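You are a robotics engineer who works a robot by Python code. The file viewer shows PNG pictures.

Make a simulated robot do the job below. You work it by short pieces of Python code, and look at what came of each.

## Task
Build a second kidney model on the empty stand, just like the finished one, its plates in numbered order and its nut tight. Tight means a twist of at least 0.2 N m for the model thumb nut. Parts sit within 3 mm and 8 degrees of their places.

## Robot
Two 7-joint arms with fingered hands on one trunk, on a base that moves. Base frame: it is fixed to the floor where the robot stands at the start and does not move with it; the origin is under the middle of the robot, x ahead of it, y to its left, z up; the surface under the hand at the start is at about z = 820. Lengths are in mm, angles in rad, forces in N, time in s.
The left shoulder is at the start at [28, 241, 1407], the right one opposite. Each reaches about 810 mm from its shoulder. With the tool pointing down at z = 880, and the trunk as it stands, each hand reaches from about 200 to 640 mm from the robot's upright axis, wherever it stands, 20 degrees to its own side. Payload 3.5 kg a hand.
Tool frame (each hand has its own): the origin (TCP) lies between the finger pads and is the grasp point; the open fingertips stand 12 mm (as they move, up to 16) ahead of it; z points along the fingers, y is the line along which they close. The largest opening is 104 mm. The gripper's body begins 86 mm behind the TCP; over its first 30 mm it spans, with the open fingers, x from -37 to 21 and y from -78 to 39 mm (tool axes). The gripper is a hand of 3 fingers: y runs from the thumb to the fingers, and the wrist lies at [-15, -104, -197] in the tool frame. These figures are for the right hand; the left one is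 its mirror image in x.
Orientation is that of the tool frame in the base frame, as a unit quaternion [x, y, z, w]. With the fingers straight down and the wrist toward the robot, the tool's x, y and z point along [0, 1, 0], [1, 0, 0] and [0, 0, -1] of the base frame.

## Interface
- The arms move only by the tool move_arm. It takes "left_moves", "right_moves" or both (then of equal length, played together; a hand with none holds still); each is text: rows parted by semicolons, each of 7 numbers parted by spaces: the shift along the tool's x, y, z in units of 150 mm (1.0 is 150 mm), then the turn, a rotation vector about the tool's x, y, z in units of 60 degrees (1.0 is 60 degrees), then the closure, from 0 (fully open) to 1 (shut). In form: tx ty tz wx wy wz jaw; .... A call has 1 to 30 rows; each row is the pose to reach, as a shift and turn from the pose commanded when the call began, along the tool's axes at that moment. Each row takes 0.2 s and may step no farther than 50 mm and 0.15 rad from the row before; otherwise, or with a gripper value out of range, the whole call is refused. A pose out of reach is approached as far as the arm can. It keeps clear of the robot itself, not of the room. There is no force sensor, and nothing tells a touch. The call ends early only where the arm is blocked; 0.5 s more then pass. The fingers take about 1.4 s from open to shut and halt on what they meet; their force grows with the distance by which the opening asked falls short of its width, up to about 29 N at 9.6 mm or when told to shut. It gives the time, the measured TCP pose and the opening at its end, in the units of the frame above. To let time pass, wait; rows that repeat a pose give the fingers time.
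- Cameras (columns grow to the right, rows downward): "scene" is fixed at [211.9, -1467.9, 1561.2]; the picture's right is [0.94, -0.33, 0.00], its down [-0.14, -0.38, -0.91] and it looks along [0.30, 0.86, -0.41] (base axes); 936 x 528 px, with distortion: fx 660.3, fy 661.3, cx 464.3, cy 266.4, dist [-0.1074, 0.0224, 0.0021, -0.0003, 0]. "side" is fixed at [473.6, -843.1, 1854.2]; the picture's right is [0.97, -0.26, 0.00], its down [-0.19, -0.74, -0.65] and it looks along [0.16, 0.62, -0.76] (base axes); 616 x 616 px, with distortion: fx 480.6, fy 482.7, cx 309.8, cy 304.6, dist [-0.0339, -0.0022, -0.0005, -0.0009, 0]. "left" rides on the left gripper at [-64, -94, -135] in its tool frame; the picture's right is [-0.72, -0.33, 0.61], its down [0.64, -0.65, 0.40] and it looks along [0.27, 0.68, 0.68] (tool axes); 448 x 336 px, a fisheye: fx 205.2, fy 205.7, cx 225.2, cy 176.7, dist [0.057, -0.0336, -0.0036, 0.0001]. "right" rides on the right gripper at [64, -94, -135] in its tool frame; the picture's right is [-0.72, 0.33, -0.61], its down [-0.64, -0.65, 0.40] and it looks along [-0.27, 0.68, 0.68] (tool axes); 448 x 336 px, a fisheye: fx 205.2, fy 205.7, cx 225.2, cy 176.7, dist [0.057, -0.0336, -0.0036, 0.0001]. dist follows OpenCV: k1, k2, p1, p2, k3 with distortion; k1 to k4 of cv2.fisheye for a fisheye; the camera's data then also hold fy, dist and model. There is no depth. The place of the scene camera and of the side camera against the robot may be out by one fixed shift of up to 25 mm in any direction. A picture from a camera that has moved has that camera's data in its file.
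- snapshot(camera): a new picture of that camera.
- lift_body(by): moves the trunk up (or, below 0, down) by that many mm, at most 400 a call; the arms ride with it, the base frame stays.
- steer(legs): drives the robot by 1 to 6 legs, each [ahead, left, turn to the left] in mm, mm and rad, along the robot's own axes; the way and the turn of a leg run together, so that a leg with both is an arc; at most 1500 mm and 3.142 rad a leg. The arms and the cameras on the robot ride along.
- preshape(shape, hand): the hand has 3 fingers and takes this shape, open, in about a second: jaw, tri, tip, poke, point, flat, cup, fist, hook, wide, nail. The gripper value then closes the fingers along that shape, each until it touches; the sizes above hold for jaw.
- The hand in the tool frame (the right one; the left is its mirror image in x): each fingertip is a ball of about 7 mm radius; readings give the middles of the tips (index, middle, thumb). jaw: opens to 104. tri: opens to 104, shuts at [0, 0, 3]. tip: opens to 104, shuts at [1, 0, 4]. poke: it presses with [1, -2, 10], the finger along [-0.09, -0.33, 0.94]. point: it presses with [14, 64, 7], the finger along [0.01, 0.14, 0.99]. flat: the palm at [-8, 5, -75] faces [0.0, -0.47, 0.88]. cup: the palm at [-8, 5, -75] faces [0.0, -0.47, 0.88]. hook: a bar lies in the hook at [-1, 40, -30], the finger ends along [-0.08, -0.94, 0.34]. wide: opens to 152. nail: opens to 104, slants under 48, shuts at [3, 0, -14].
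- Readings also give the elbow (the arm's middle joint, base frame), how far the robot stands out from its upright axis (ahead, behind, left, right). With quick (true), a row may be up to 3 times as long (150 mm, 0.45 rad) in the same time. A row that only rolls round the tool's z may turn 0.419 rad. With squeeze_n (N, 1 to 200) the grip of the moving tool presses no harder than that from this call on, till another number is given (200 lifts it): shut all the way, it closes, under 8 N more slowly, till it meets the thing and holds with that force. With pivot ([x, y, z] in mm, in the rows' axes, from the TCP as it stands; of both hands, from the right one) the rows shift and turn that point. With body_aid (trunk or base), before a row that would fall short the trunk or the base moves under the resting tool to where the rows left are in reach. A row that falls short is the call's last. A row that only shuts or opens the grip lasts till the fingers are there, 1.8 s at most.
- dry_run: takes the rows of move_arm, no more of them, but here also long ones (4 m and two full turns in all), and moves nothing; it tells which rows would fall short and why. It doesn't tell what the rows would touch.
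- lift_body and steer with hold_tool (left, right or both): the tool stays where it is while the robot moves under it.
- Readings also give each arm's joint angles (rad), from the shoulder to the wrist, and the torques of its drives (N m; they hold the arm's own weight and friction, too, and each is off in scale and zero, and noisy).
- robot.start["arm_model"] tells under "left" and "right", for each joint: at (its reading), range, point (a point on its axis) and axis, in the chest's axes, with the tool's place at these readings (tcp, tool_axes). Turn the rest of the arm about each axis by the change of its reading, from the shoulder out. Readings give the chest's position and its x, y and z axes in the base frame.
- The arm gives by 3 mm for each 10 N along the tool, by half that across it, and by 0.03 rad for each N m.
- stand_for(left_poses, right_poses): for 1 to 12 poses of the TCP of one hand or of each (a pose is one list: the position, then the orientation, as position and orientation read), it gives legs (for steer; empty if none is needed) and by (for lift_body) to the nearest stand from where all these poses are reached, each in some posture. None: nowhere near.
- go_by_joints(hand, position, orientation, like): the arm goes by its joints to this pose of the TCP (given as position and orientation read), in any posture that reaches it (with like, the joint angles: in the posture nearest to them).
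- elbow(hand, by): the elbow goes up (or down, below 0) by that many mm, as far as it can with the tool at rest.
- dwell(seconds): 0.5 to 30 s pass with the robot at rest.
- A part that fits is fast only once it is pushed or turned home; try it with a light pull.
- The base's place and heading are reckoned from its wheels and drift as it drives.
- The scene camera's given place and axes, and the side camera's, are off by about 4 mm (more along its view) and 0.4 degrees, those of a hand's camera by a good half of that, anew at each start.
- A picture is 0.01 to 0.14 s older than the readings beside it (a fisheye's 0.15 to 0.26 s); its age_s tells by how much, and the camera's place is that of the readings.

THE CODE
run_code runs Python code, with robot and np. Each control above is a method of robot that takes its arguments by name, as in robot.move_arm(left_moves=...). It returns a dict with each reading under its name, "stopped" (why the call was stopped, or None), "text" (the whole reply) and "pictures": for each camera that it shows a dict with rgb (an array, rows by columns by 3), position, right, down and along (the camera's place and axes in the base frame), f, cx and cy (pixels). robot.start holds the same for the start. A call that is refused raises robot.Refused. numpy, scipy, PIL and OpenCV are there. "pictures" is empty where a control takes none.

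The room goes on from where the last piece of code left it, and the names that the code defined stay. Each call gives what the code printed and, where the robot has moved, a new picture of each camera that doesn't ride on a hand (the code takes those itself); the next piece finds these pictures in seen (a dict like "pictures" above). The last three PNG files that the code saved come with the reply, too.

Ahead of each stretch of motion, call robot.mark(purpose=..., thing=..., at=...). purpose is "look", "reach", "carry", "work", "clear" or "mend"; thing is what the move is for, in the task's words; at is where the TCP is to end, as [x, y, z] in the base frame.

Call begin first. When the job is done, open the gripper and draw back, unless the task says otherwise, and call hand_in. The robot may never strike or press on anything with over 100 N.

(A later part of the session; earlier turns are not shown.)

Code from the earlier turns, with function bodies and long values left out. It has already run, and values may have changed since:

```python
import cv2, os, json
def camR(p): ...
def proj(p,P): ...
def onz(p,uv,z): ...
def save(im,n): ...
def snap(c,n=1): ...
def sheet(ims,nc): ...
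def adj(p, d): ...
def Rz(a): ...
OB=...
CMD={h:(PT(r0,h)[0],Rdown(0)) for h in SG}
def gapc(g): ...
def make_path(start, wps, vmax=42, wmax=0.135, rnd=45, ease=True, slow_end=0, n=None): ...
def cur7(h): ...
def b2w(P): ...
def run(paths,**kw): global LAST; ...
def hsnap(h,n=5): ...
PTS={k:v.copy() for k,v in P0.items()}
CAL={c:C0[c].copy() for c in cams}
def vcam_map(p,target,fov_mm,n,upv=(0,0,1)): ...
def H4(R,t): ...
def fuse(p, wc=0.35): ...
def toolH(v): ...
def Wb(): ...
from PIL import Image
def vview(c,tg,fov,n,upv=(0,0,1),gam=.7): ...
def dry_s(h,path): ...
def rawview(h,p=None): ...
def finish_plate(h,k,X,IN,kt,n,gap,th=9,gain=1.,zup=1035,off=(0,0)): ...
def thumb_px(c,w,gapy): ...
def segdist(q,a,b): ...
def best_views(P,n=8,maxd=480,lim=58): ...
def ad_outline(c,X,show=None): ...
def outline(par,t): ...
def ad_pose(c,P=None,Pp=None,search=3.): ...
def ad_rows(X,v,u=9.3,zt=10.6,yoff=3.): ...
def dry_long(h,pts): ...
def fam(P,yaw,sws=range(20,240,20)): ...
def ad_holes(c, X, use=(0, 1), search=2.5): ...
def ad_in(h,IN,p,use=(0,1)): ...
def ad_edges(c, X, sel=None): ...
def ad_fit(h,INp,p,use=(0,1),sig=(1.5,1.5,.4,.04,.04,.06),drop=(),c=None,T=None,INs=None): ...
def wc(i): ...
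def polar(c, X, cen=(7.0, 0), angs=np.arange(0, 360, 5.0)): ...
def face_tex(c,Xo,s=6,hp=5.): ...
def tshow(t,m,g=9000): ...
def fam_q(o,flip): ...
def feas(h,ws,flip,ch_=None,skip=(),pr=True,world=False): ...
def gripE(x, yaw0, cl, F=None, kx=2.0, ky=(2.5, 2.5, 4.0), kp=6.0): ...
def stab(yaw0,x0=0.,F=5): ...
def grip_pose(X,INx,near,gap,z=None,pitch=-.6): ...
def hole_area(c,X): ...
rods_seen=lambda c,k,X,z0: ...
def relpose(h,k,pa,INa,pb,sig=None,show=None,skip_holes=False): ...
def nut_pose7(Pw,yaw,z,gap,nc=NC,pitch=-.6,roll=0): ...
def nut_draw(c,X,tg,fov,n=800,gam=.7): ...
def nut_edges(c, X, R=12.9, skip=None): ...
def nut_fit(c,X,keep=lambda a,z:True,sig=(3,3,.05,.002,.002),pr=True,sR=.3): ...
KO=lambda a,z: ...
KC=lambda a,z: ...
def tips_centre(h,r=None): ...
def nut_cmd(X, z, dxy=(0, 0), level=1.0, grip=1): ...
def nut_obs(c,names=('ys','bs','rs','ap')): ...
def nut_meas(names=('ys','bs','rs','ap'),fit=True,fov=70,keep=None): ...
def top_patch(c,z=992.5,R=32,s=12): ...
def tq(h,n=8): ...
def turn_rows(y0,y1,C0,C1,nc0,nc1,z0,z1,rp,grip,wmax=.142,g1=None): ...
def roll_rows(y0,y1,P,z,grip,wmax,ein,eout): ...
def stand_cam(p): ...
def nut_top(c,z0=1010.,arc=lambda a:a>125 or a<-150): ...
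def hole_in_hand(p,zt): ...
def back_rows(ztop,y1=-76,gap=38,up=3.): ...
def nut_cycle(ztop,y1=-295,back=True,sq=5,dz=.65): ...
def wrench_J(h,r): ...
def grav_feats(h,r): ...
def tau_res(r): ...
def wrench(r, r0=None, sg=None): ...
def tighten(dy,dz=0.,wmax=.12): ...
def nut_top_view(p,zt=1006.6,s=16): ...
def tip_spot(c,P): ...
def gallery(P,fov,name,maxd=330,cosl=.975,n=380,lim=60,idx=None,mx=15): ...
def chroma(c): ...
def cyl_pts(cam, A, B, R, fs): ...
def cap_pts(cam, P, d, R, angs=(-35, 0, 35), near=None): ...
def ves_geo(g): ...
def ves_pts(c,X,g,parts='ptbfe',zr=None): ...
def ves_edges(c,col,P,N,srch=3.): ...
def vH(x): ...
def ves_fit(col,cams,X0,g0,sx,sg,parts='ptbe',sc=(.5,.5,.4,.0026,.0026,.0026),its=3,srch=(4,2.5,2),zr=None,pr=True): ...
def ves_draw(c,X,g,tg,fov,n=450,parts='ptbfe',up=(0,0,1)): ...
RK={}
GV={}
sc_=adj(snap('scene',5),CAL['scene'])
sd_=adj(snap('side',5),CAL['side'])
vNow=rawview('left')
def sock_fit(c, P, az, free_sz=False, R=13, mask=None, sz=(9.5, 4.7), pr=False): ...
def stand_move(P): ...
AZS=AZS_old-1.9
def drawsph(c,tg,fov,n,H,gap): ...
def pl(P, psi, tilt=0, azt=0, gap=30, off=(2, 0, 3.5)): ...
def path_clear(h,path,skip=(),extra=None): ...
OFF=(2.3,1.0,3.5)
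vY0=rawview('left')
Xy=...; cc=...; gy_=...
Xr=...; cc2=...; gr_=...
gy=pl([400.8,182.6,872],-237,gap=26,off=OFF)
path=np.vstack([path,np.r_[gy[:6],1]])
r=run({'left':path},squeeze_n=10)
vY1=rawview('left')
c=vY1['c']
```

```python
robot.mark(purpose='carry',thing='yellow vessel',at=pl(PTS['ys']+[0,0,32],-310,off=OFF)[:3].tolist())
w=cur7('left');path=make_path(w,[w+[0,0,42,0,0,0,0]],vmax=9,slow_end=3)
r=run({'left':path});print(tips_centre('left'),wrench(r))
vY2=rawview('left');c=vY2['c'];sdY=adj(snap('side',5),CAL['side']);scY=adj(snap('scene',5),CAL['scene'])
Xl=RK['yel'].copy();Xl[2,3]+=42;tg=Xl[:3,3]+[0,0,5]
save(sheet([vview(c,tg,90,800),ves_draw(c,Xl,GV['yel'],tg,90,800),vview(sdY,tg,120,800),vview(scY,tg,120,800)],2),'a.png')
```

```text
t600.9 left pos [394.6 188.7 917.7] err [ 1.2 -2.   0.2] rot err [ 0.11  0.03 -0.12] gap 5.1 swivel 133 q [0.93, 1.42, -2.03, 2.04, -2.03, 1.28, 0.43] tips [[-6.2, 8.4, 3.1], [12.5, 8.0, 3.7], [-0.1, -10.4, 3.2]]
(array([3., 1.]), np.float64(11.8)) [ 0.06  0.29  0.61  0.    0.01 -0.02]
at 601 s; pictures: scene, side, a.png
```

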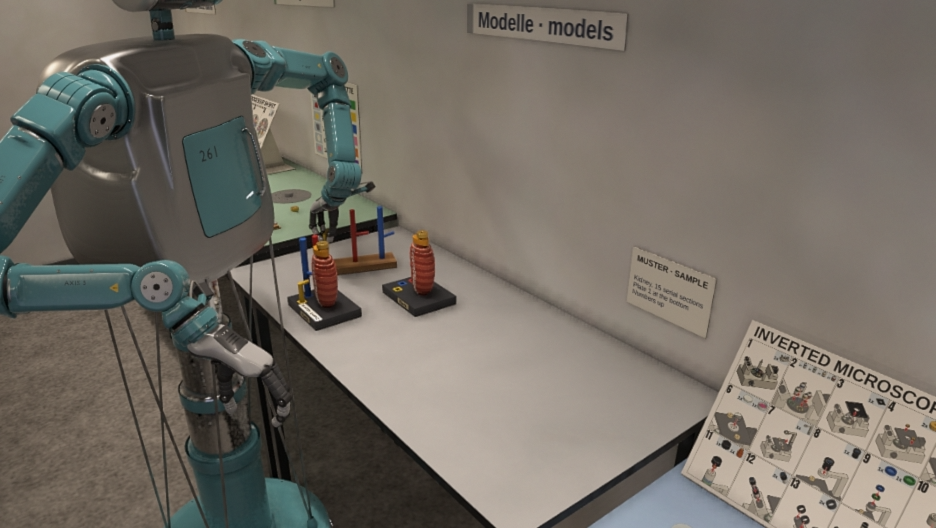

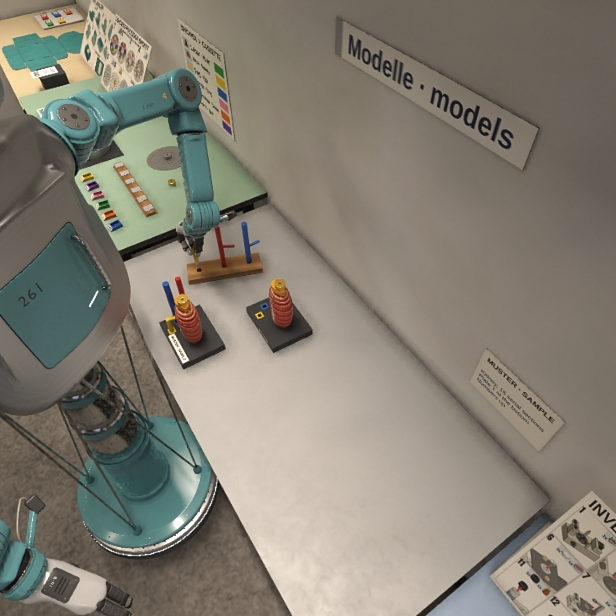

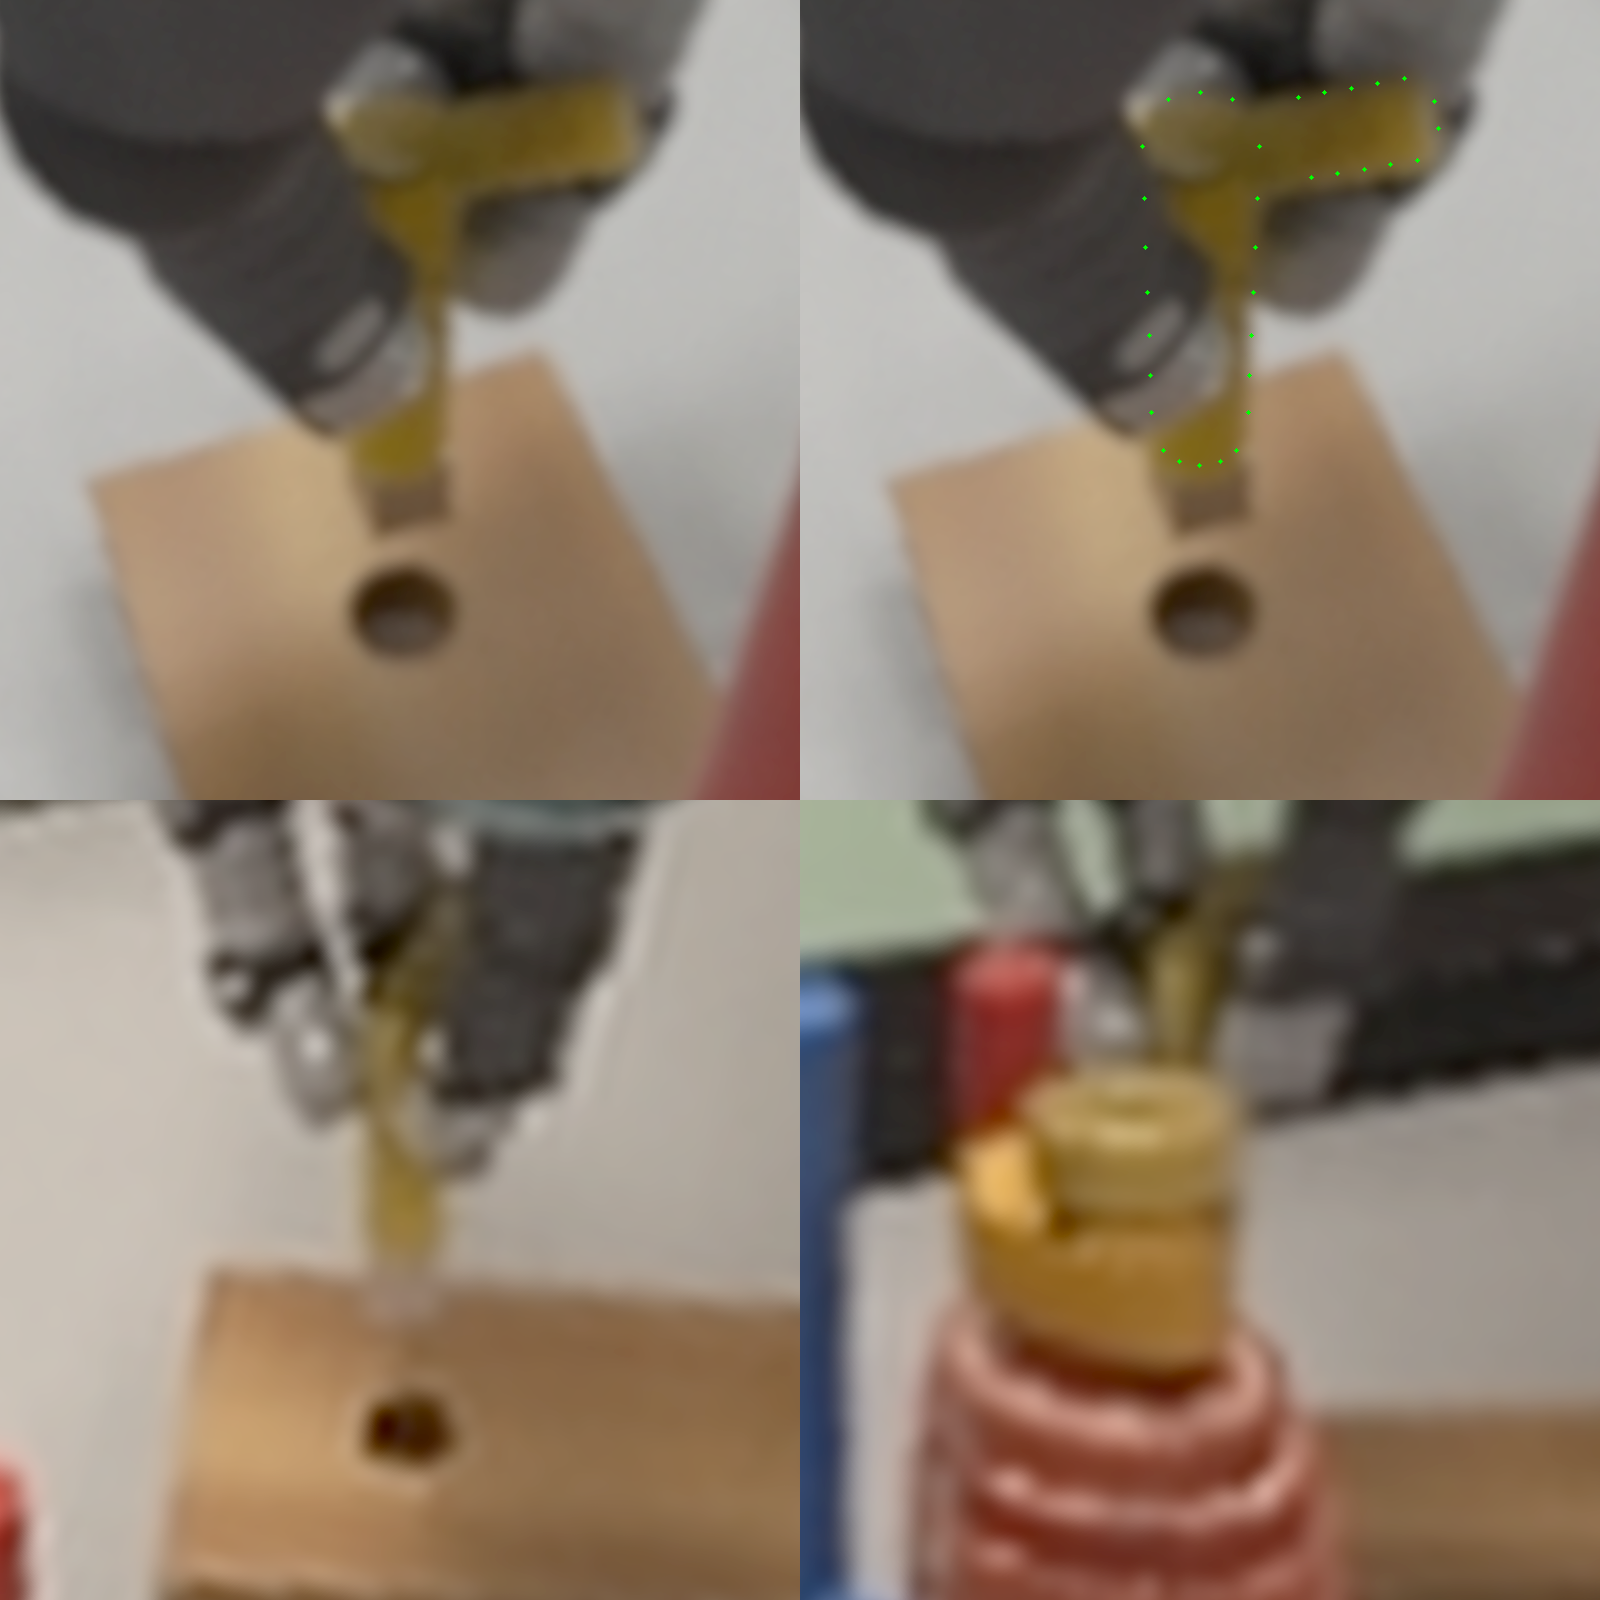

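```python
def box_edges(X,az,a,z0,z1):
    cs=np.array([[1,1],[-1,1],[-1,-1],[1,-1]])*a@Rz(np.radians(az))[:2,:2].T;L=[]
    for i in range(4):
        p,q=cs[i],cs[(i+1)%4];L+=[([*p,z1],[*q,z1]),([*p,z0],[*p,z1])]
    L=np.array(L,float);return L@X[:3,:3].T+X[:3,3]
def draw_lines(im,f,L,col=(0,255,0)):
    for a,b in L: cv2.line(im,tuple(np.round(f(a)*16).astype(int)),tuple(np.round(f(b)*16).astype(int)),col,1,cv2.LINE_AA,4)
    return im
def stretch(im,lo=1,hi=99):
    a,b=np.percentile(im,[lo,hi]);return np.clip((im.astype(float)-a)/(b-a)*255,0,255).astype(np.uint8)
vY2b=rawview('left',fuse(hsnap('left',15)));c=vY2b['c']
tg=Xl[:3,3]+[0,0,-12];im=stretch(vview(c,tg,36,900));f,fi=vcam_map(c,tg,36,900)
Xs=Xl.copy();Xs[:3,3]+=[.9,-.5,-.5]
im2=draw_lines(im.copy(),f,box_edges(Xs,-1.7,4.5,-2,-18))
for x in f(ves_pts(c,Xs,GV['yel'],'pf')[0]): cv2.circle(im2,tuple(np.round(x).astype(int)),2,(0,255,0),-1)
save(sheet([im,im2],2),'a.png')
print(onz(c,fi(np.array([[450,450.]])),873),toolH(vY2b)[:3,3],b2w(CMD['left'][0]))
```

```text
[[400.994 182.623 873.   ]] [404.296 182.213 917.345] [403.274 183.014 917.5  ]
at 601 s; pictures: a.png
```

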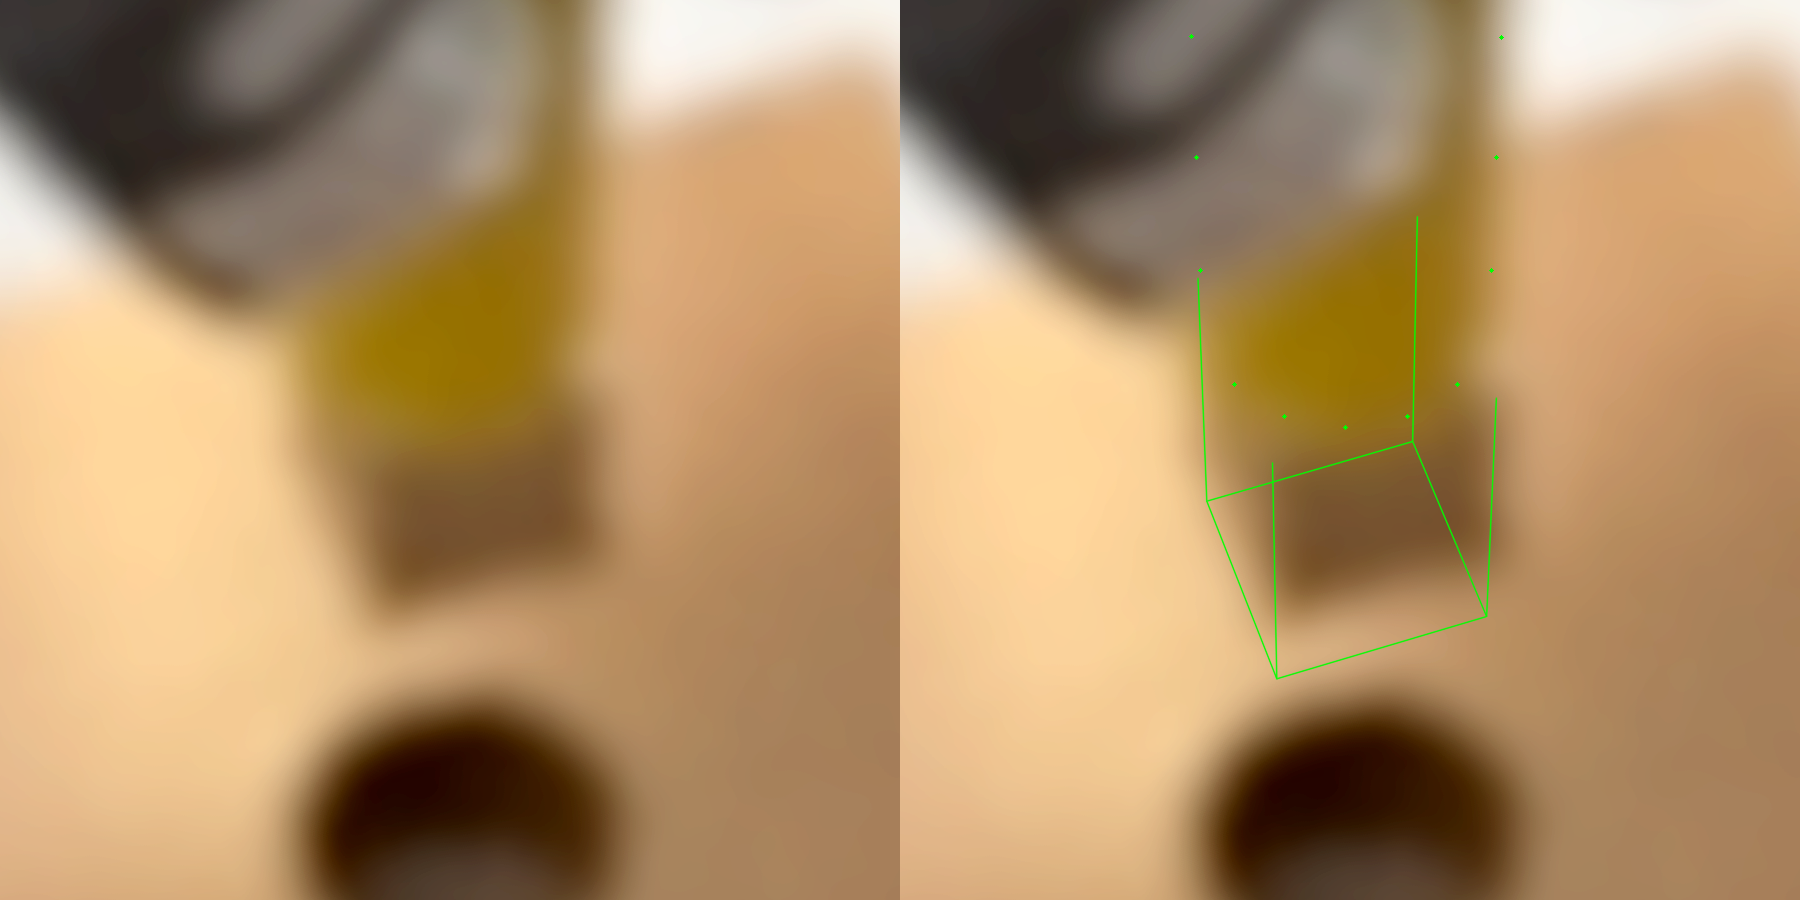

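```python
for k in('yel','yel2'): OB.pop(k,None)
hy=pl(PTS['ys']+[0,0,43.5+7],-309.3,off=(2.5,1.0,3.5));hy[6]=1
w=cur7('left')
path=make_path(w,[np.r_[415,95,920,-262,0,0,1],np.r_[490,-8,915,-304,0,0,1],hy+[0,0,8,0,0,0,0],hy],vmax=26,wmax=.1,rnd=60,slow_end=5)
pc=path.copy();pc[:,6]=gapc(8)
print(hy,len(path));print(path_clear('left',pc));print(dry_s('left',path));feas('left',pc[::3],1);
print(np.round(np.diff(path[:,:4],axis=0),0).tolist())
```

```text
[ 536.265  -28.788  898.544 -308.83     0.       0.       1.   ] 18
32red 44red 44red 44red 43sred 38sred 38sred 41sred 41snut 39snut 39snut 40snut 45snut 48stack 32stack 22stack 17stack 17stack
every row is in reach
[ 395.  183.  918. -239.] sw (np.int64(80), np.int64(130)) best 110 mar 0.42 arm 128 torso 187 [-0.4  1.3 -0.5  2.1 -2.2  1.6  0.3] hand 32 red
[ 408.  128.  919. -253.] sw (np.int64(80), np.int64(130)) best 110 mar 0.41 arm 130 torso 142 [ 0.5  1.3 -1.5  2.1 -2.2  1.6  0.3] hand 44 red
[ 429.   78.  919. -269.] sw (np.int64(80), np.int64(130)) best 110 mar 0.40 arm 123 torso 115 [ 1.   1.1 -2.   2.1 -2.2  1.6  0.3] hand 38 sred
[ 457.   37.  917. -286.] sw (np.int64(0), np.int64(130)) best 110 mar 0.39 arm 113 torso 107 [ 1.1  1.  -2.1  2.1 -2.3  1.6  0.1] hand 39 snut
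[ 491.   -3.  914. -302.] sw (np.int64(0), np.int64(130)) best 110 mar 0.40 arm 111 torso 114 [ 1.2  0.9 -2.1  2.  -2.4  1.6 -0.1] hand 45 snut
[ 532.  -27.  906. -308.] sw (np.int64(0), np.int64(130)) best 110 mar 0.45 arm 118 torso 146 [ 1.2  0.8 -2.1  1.9 -2.4  1.5 -0.3] hand 22 stack
[[3.0, -15.0, 0.0, -4.0], [5.0, -20.0, 1.0, -5.0], [5.0, -20.0, 0.0, -5.0], [6.0, -18.0, 0.0, -5.0], [7.0, -17.0, -0.0, -5.0], [8.0, -15.0, -0.0, -5.0], [9.0, -14.0, -1.0, -5.0], [10.0, -13.0, -1.0, -5.0], [10.0, -13.0, -1.0, -5.0], [10.0, -13.0, -1.0, -5.0], [11.0, -13.0, -1.0, -5.0], [14.0, -14.0, -1.0, -5.0], [16.0, -12.0, -2.0, -4.0], [14.0, -7.0, -3.0, -2.0], [10.0, -5.0, -3.0, -1.0], [4.0, -2.0, -5.0, -0.0], [0.0, 0.0, -3.0, 0.0]]
at 601 s; pictures: scene, side
```

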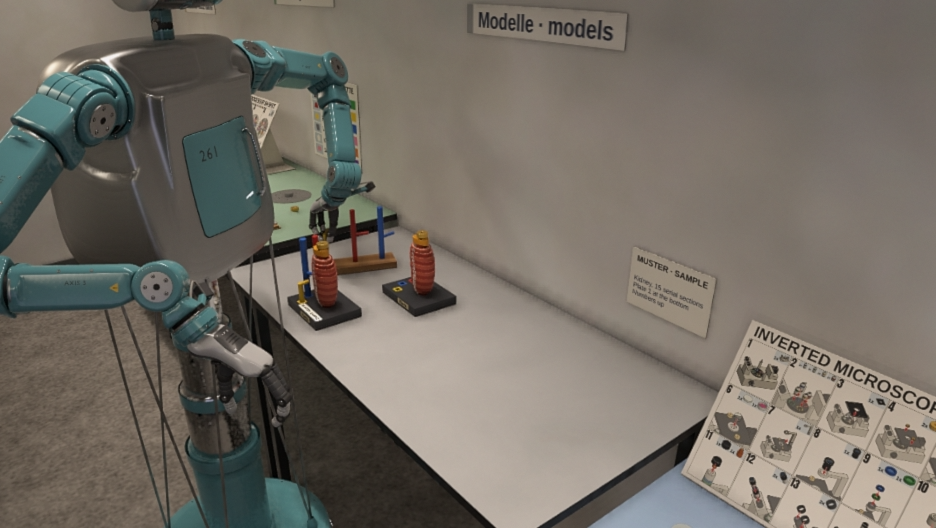

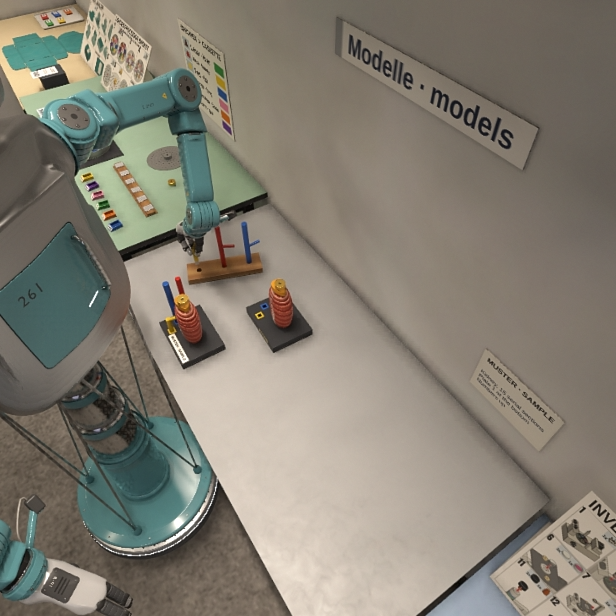

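```python
hy[2]=903
path=make_path(w,[np.r_[415,95,920,-262,0,0,1],np.r_[490,-8,917,-304,0,0,1],hy+[0,0,6,0,0,0,0],hy],vmax=26,wmax=.1,rnd=60,slow_end=5)
r=run({'left':path});rY3=r;print(tips_centre('left'),wrench(r))
vY3=rawview('left',fuse(hsnap('left',11)));c=vY3['c'];sdY=adj(snap('side',7),CAL['side']);scY=adj(snap('scene',7),CAL['scene'])
tg=PTS['ys']+[0,0,25]
save(sheet([vview(c,tg,90,800),stretch(vview(c,PTS['ys']+[0,0,8],45,800)),vview(sdY,tg,110,800),vview(scY,tg,110,800)],2),'a.png')
```

```text
t604.6 left pos [536.4 -29.6 901.1] err [ 0.1 -0.8 -1.9] rot err [-0.15 -0.07 -0.18] gap 5.1 swivel 113 q [1.21, 0.8, -2.15, 1.84, -2.38, 1.5, -0.24] tips [[-6.2, 8.4, 3.1], [12.5, 8.0, 3.7], [-0.1, -10.4, 3.2]]
(array([3., 1.]), np.float64(11.8)) [ 1.22  0.21 -1.82  0.01  0.    0.05]
at 605 s; pictures: scene, side, a.png
```

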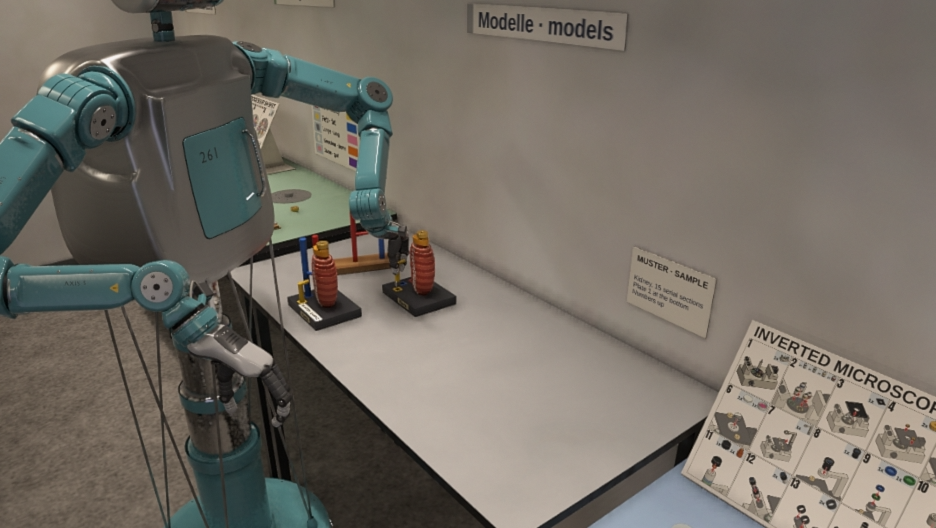

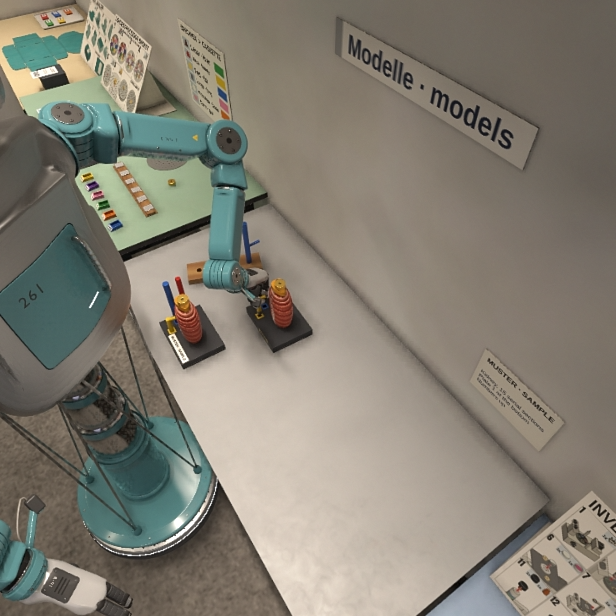

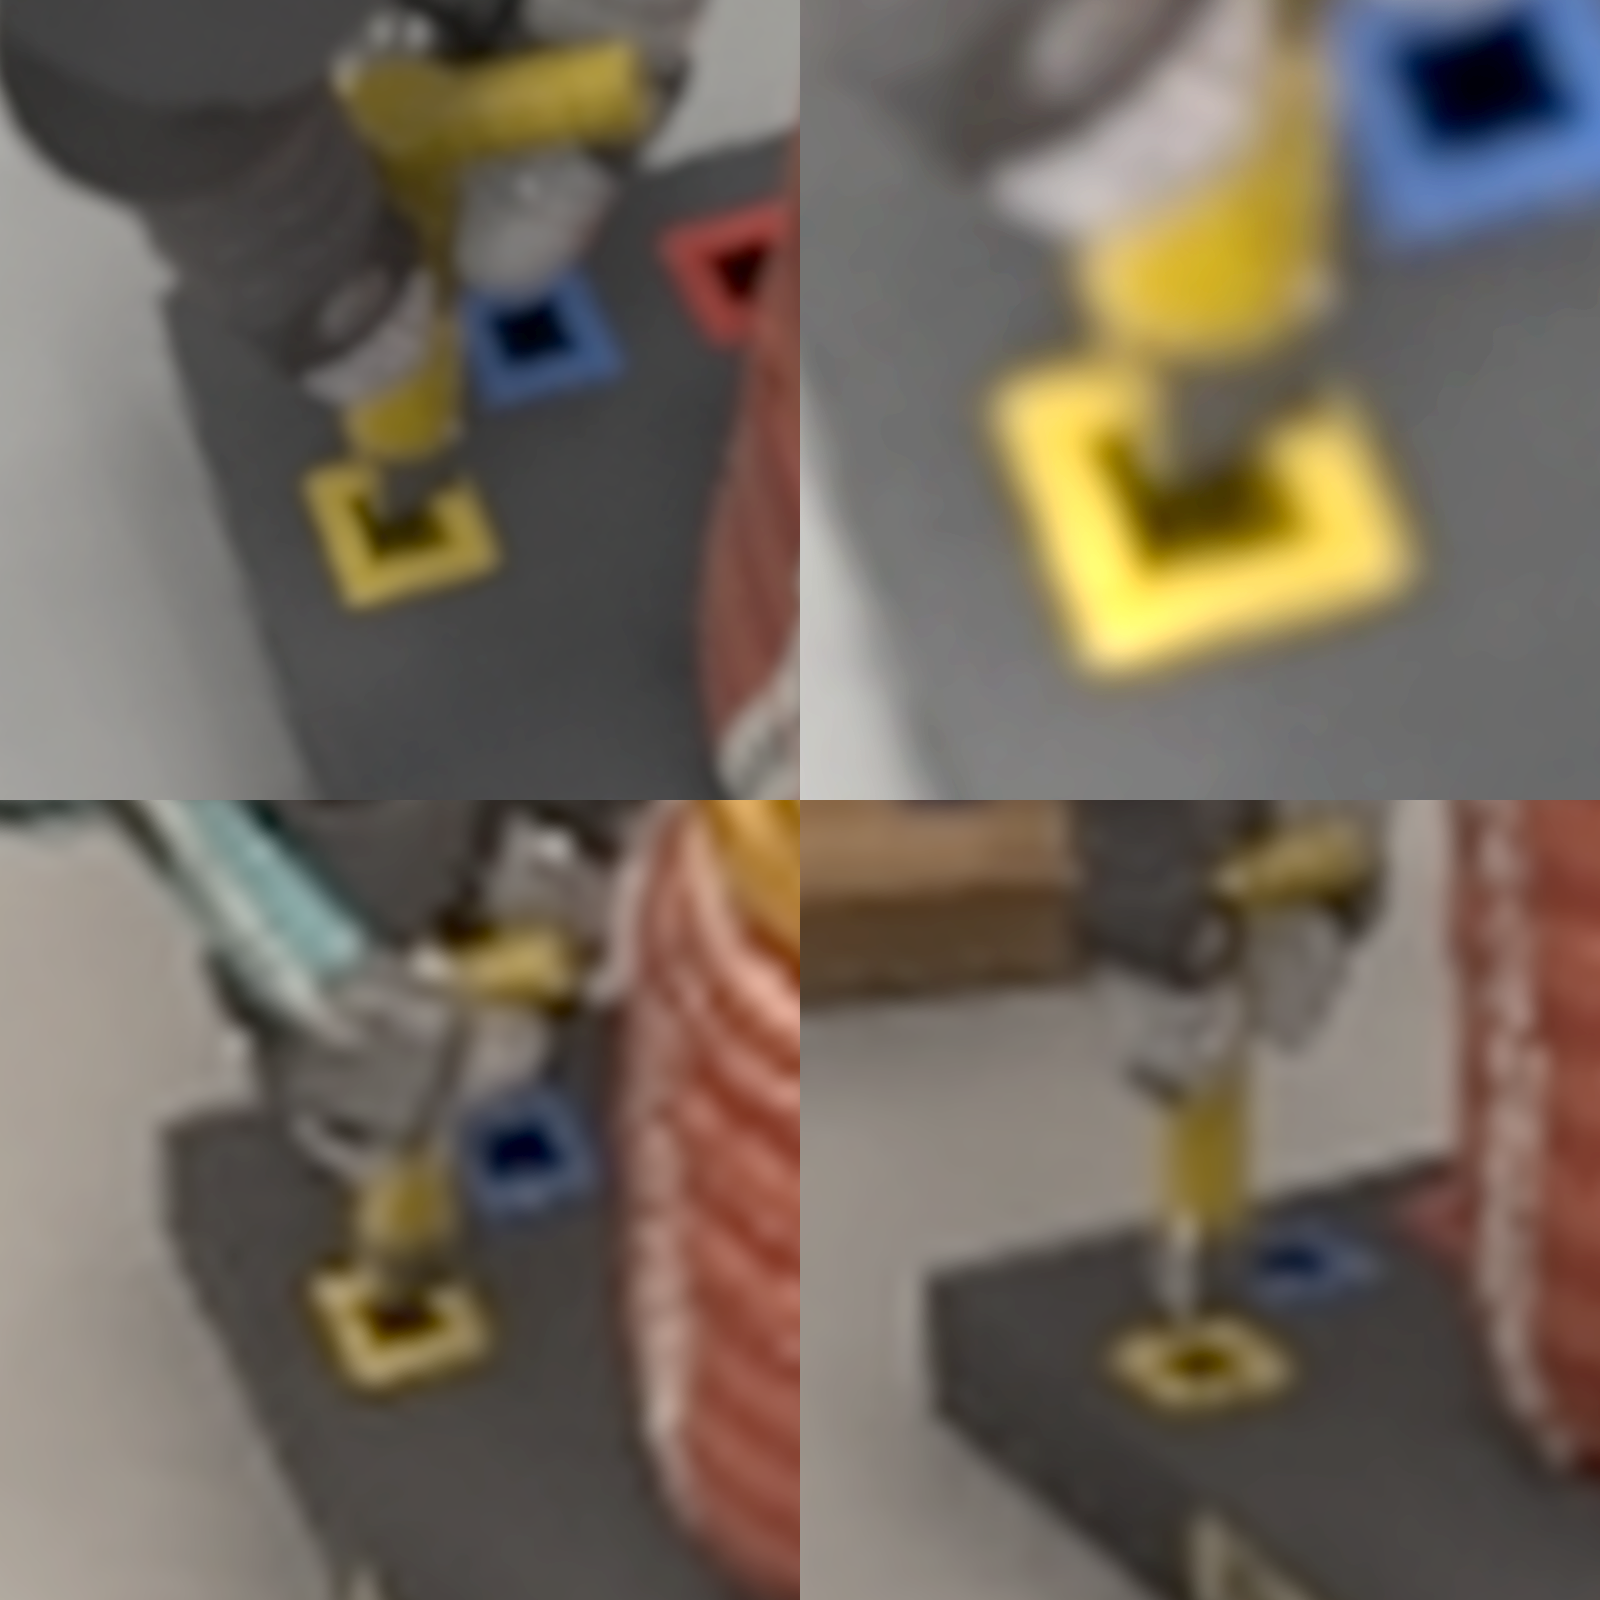

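```python
print(np.round(toolH(vY3)[:3,3],2),b2w(CMD['left'][0]).round(2))
def near_mask(cam,P,keep=1.5):
    d=(P[:2]-np.array(cam['position'][:2]));d/=np.linalg.norm(d);t=np.array([d[1],-d[0]])
    return lambda G:((G-P[:2])@d<keep)|(np.abs((G-P[:2])@t)>8.5)
SY={}
for nm,cm,kp in[('hand',c,-1.5),('side',sdY,0),('scene',scY,6)]:
    x=sock_fit(cm,PTS['ys'],106,False,mask=near_mask(cm,PTS['ys'],kp),sz=(9.65,4.8 if nm=='hand' else 5),pr=True);SY[nm]=x[:2]-PTS['ys'][:2];print(nm,SY[nm].round(2))
x=sock_fit(c,PTS['bs'],106,False,mask=lambda G:(G[...,1]-PTS['bs'][1]<5)&(G[...,0]-PTS['bs'][0]>-8),sz=(9.65,4.7),pr=True);print((x[:2]-PTS['bs'][:2]).round(2))
def shiftc(cm,d):
    q=dict(cm);q['position']=np.asarray(cm['position'])-np.r_[d[:2],0 if len(d)<3 else d[2]];return q
cy=[shiftc(c,SY['hand']),shiftc(sdY,SY['side']),shiftc(scY,SY['scene'])]
def ovl(cm,X,az,tg,fov,n=620,R=5.5,Hh=20,Lp=12,S=None):
    im=stretch(vview(cm,tg,fov,n));f,_=vcam_map(cm,tg,fov,n)
    draw_lines(im,f,box_edges(X,az,4.5,0,-Lp)[::2],(0,255,0))
    P=ves_pts(cm,X,np.array([R,Hh,0,0,0,1,1]),'pf')[0]
    for x in f(P): cv2.circle(im,tuple(np.round(x).astype(int)),2,(0,255,0),-1)
    if S is not None:
        for a in(4.75,9.65): draw_lines(im,f,box_edges(H4(np.eye(3),S),AZS,a,0,0)[::2],(255,0,255))
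    return im
Xh=H4(np.eye(3),PTS['ys']+[0,0,903-879.7])
save(sheet([ovl(cm,Xh,106,PTS['ys']+[0,0,14],52,S=PTS['ys']) for cm in cy]+[stretch(vview(cm,PTS['ys']+[0,0,14],52,620)) for cm in cy],3),'a.png')
a=vY2b['p']['rgb'];b=vY3['p']['rgb'];q=proj(c,PTS['ys']+[0,0,40]).astype(int)
save(sheet([np.array(Image.fromarray(stretch(i[q[1]-45:q[1]+45,q[0]-45:q[0]+45])).resize((630,630),Image.BICUBIC)) for i in(vY1['p']['rgb'],a,b)],3),'b.png')
```

```text
[544.34 -38.76 902.2 ] [544.34 -37.68 903.  ]
[542.96 -36.35 105.29   0.98   9.49   4.8 ] rms 5.2
hand [-0.07 -1.03]
[543.04 -35.37 105.6   -0.22   9.64   5.  ] rms 7.4
side [ 0.   -0.05]
[543.24 -35.21 105.82   0.61   9.65   5.  ] rms 3.5
scene [0.2  0.11]
[561.78  -7.89 104.82   1.04   9.66   4.72] rms 4.0
[-0.54 -0.95]
at 605 s; pictures: a.png, b.png
```

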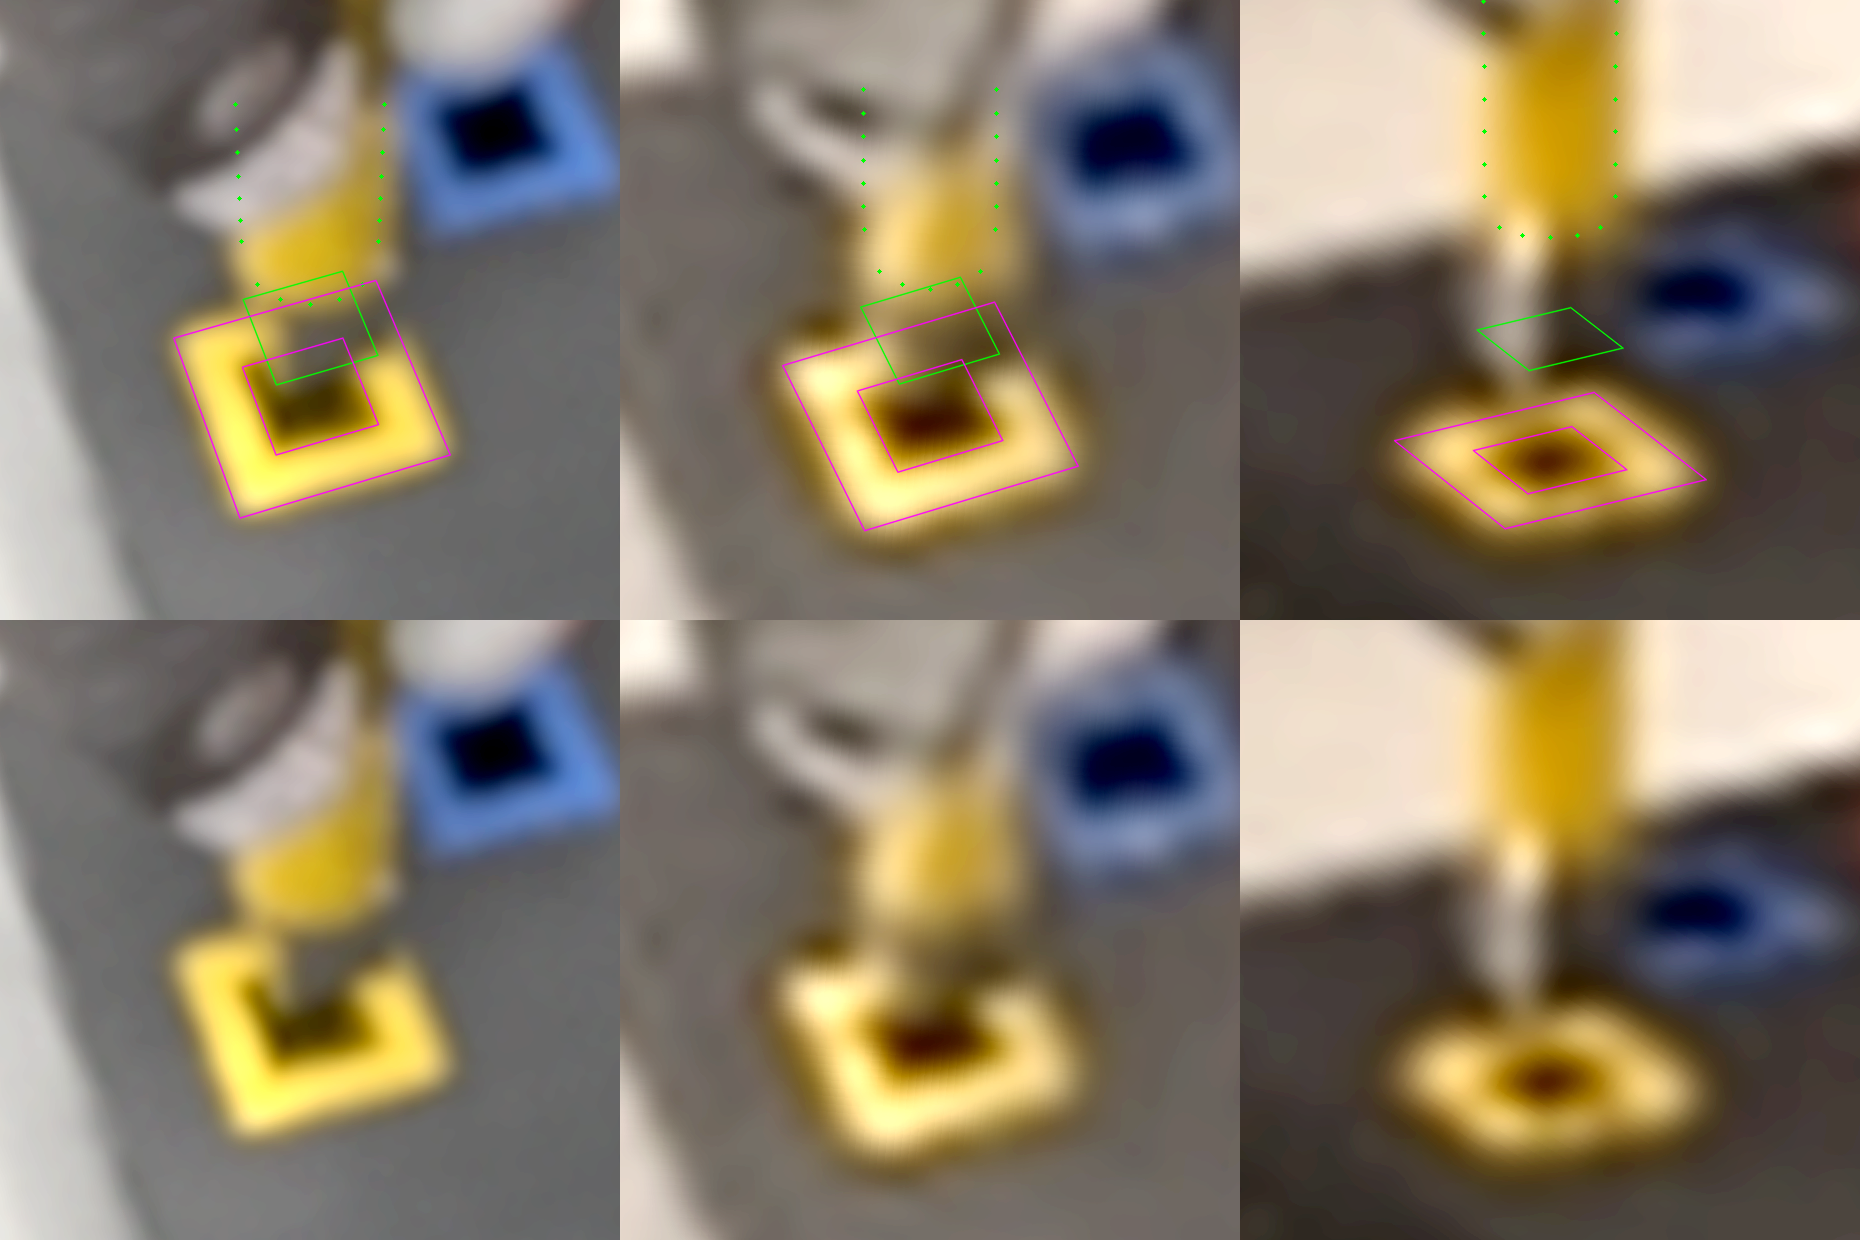

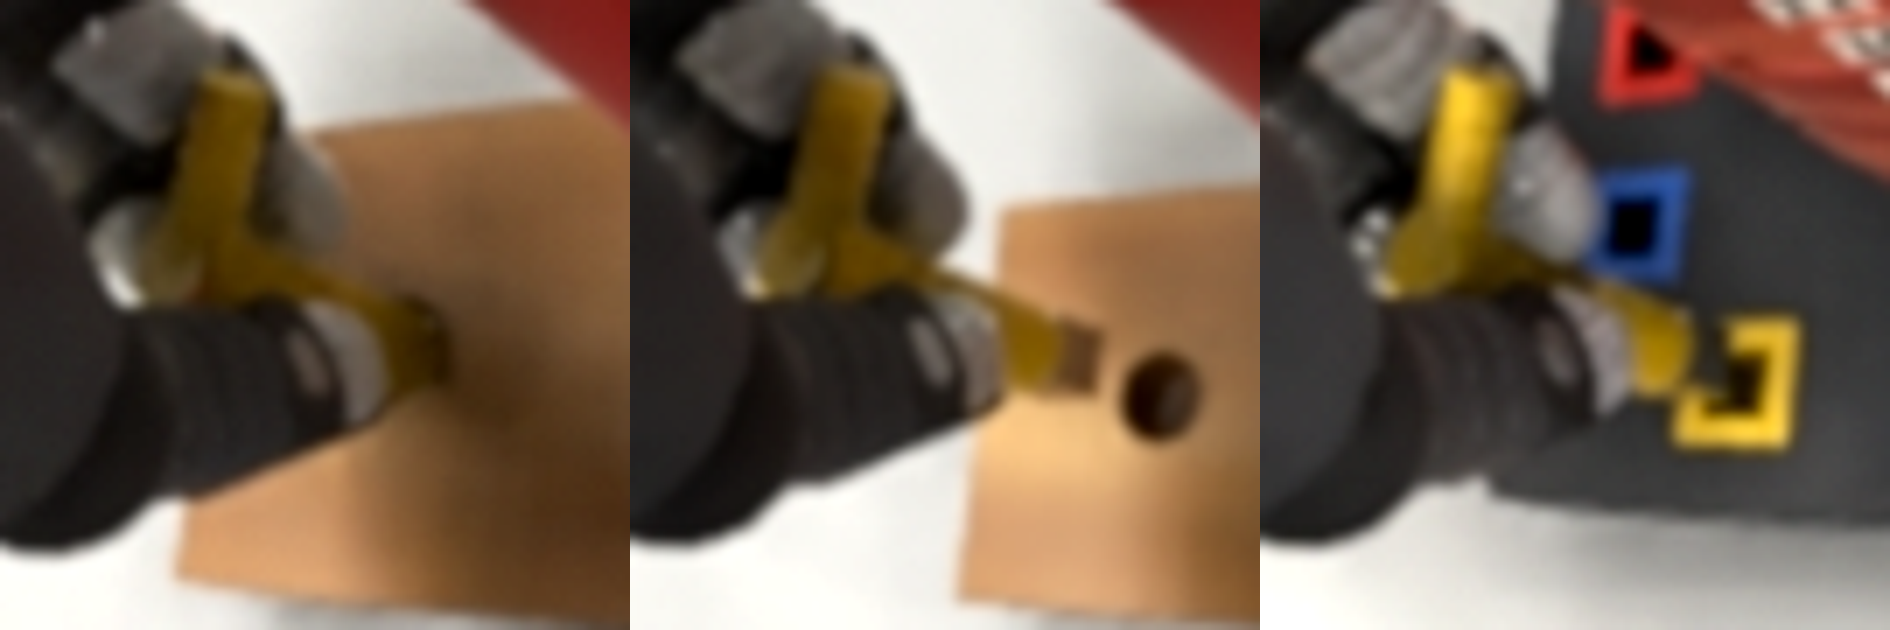

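```python
w=cur7('left');t_=w+[-.45,0,0,-.6,0,0,0];t_[2]=889
path=make_path(w,[np.r_[t_[:2],898,t_[3:]],t_],vmax=3.5,rnd=2,slow_end=3)
r=run({'left':path});print(len(path),tips_centre('left'),wrench(r),wrench(r,rY3))
def look3(S,name='a.png',fov=52,dz=10,X=None,R=5.5):
    v=rawview('left',fuse(hsnap('left',7)));s1=adj(snap('side',5),CAL['side']);s2=adj(snap('scene',5),CAL['scene'])
    save(sheet([stretch(vview(cm,S+[0,0,dz],fov,620)) for cm in(v['c'],s1,s2)],3),name);return v,s1,s2
vY4,sdY4,scY4=look3(PTS['ys'],fov=80,dz=22)
q=proj(vY3['c'],PTS['ys']+[0,0,40]).astype(int)
def crops(vs,q,name,R=45,n=630): save(sheet([np.array(Image.fromarray(stretch(v['p']['rgb'][q[1]-R:q[1]+R,q[0]-R:q[0]+R])).resize((n,n),Image.BICUBIC)) for v in vs],3),name)
crops([vY3,vY4],q,'b.png')
```

```text
t606.1 left pos [536.  -28.3 887.8] err [ 0.2  0.5 -1.2] rot err [-0.19 -0.18 -0.09] gap 5.1 swivel 114 q [1.18, 0.78, -2.15, 1.8, -2.4, 1.48, -0.24] tips [[-6.2, 8.4, 3.1], [12.5, 8.0, 3.7], [-0.1, -10.4, 3.2]]
7 (array([3., 1.]), np.float64(11.8)) [ 0.89  0.14 -1.51  0.01  0.01 -0.01] [-0.34 -0.06  0.37  0.01  0.01 -0.06]
at 606 s; pictures: scene, side, a.png, b.png
```

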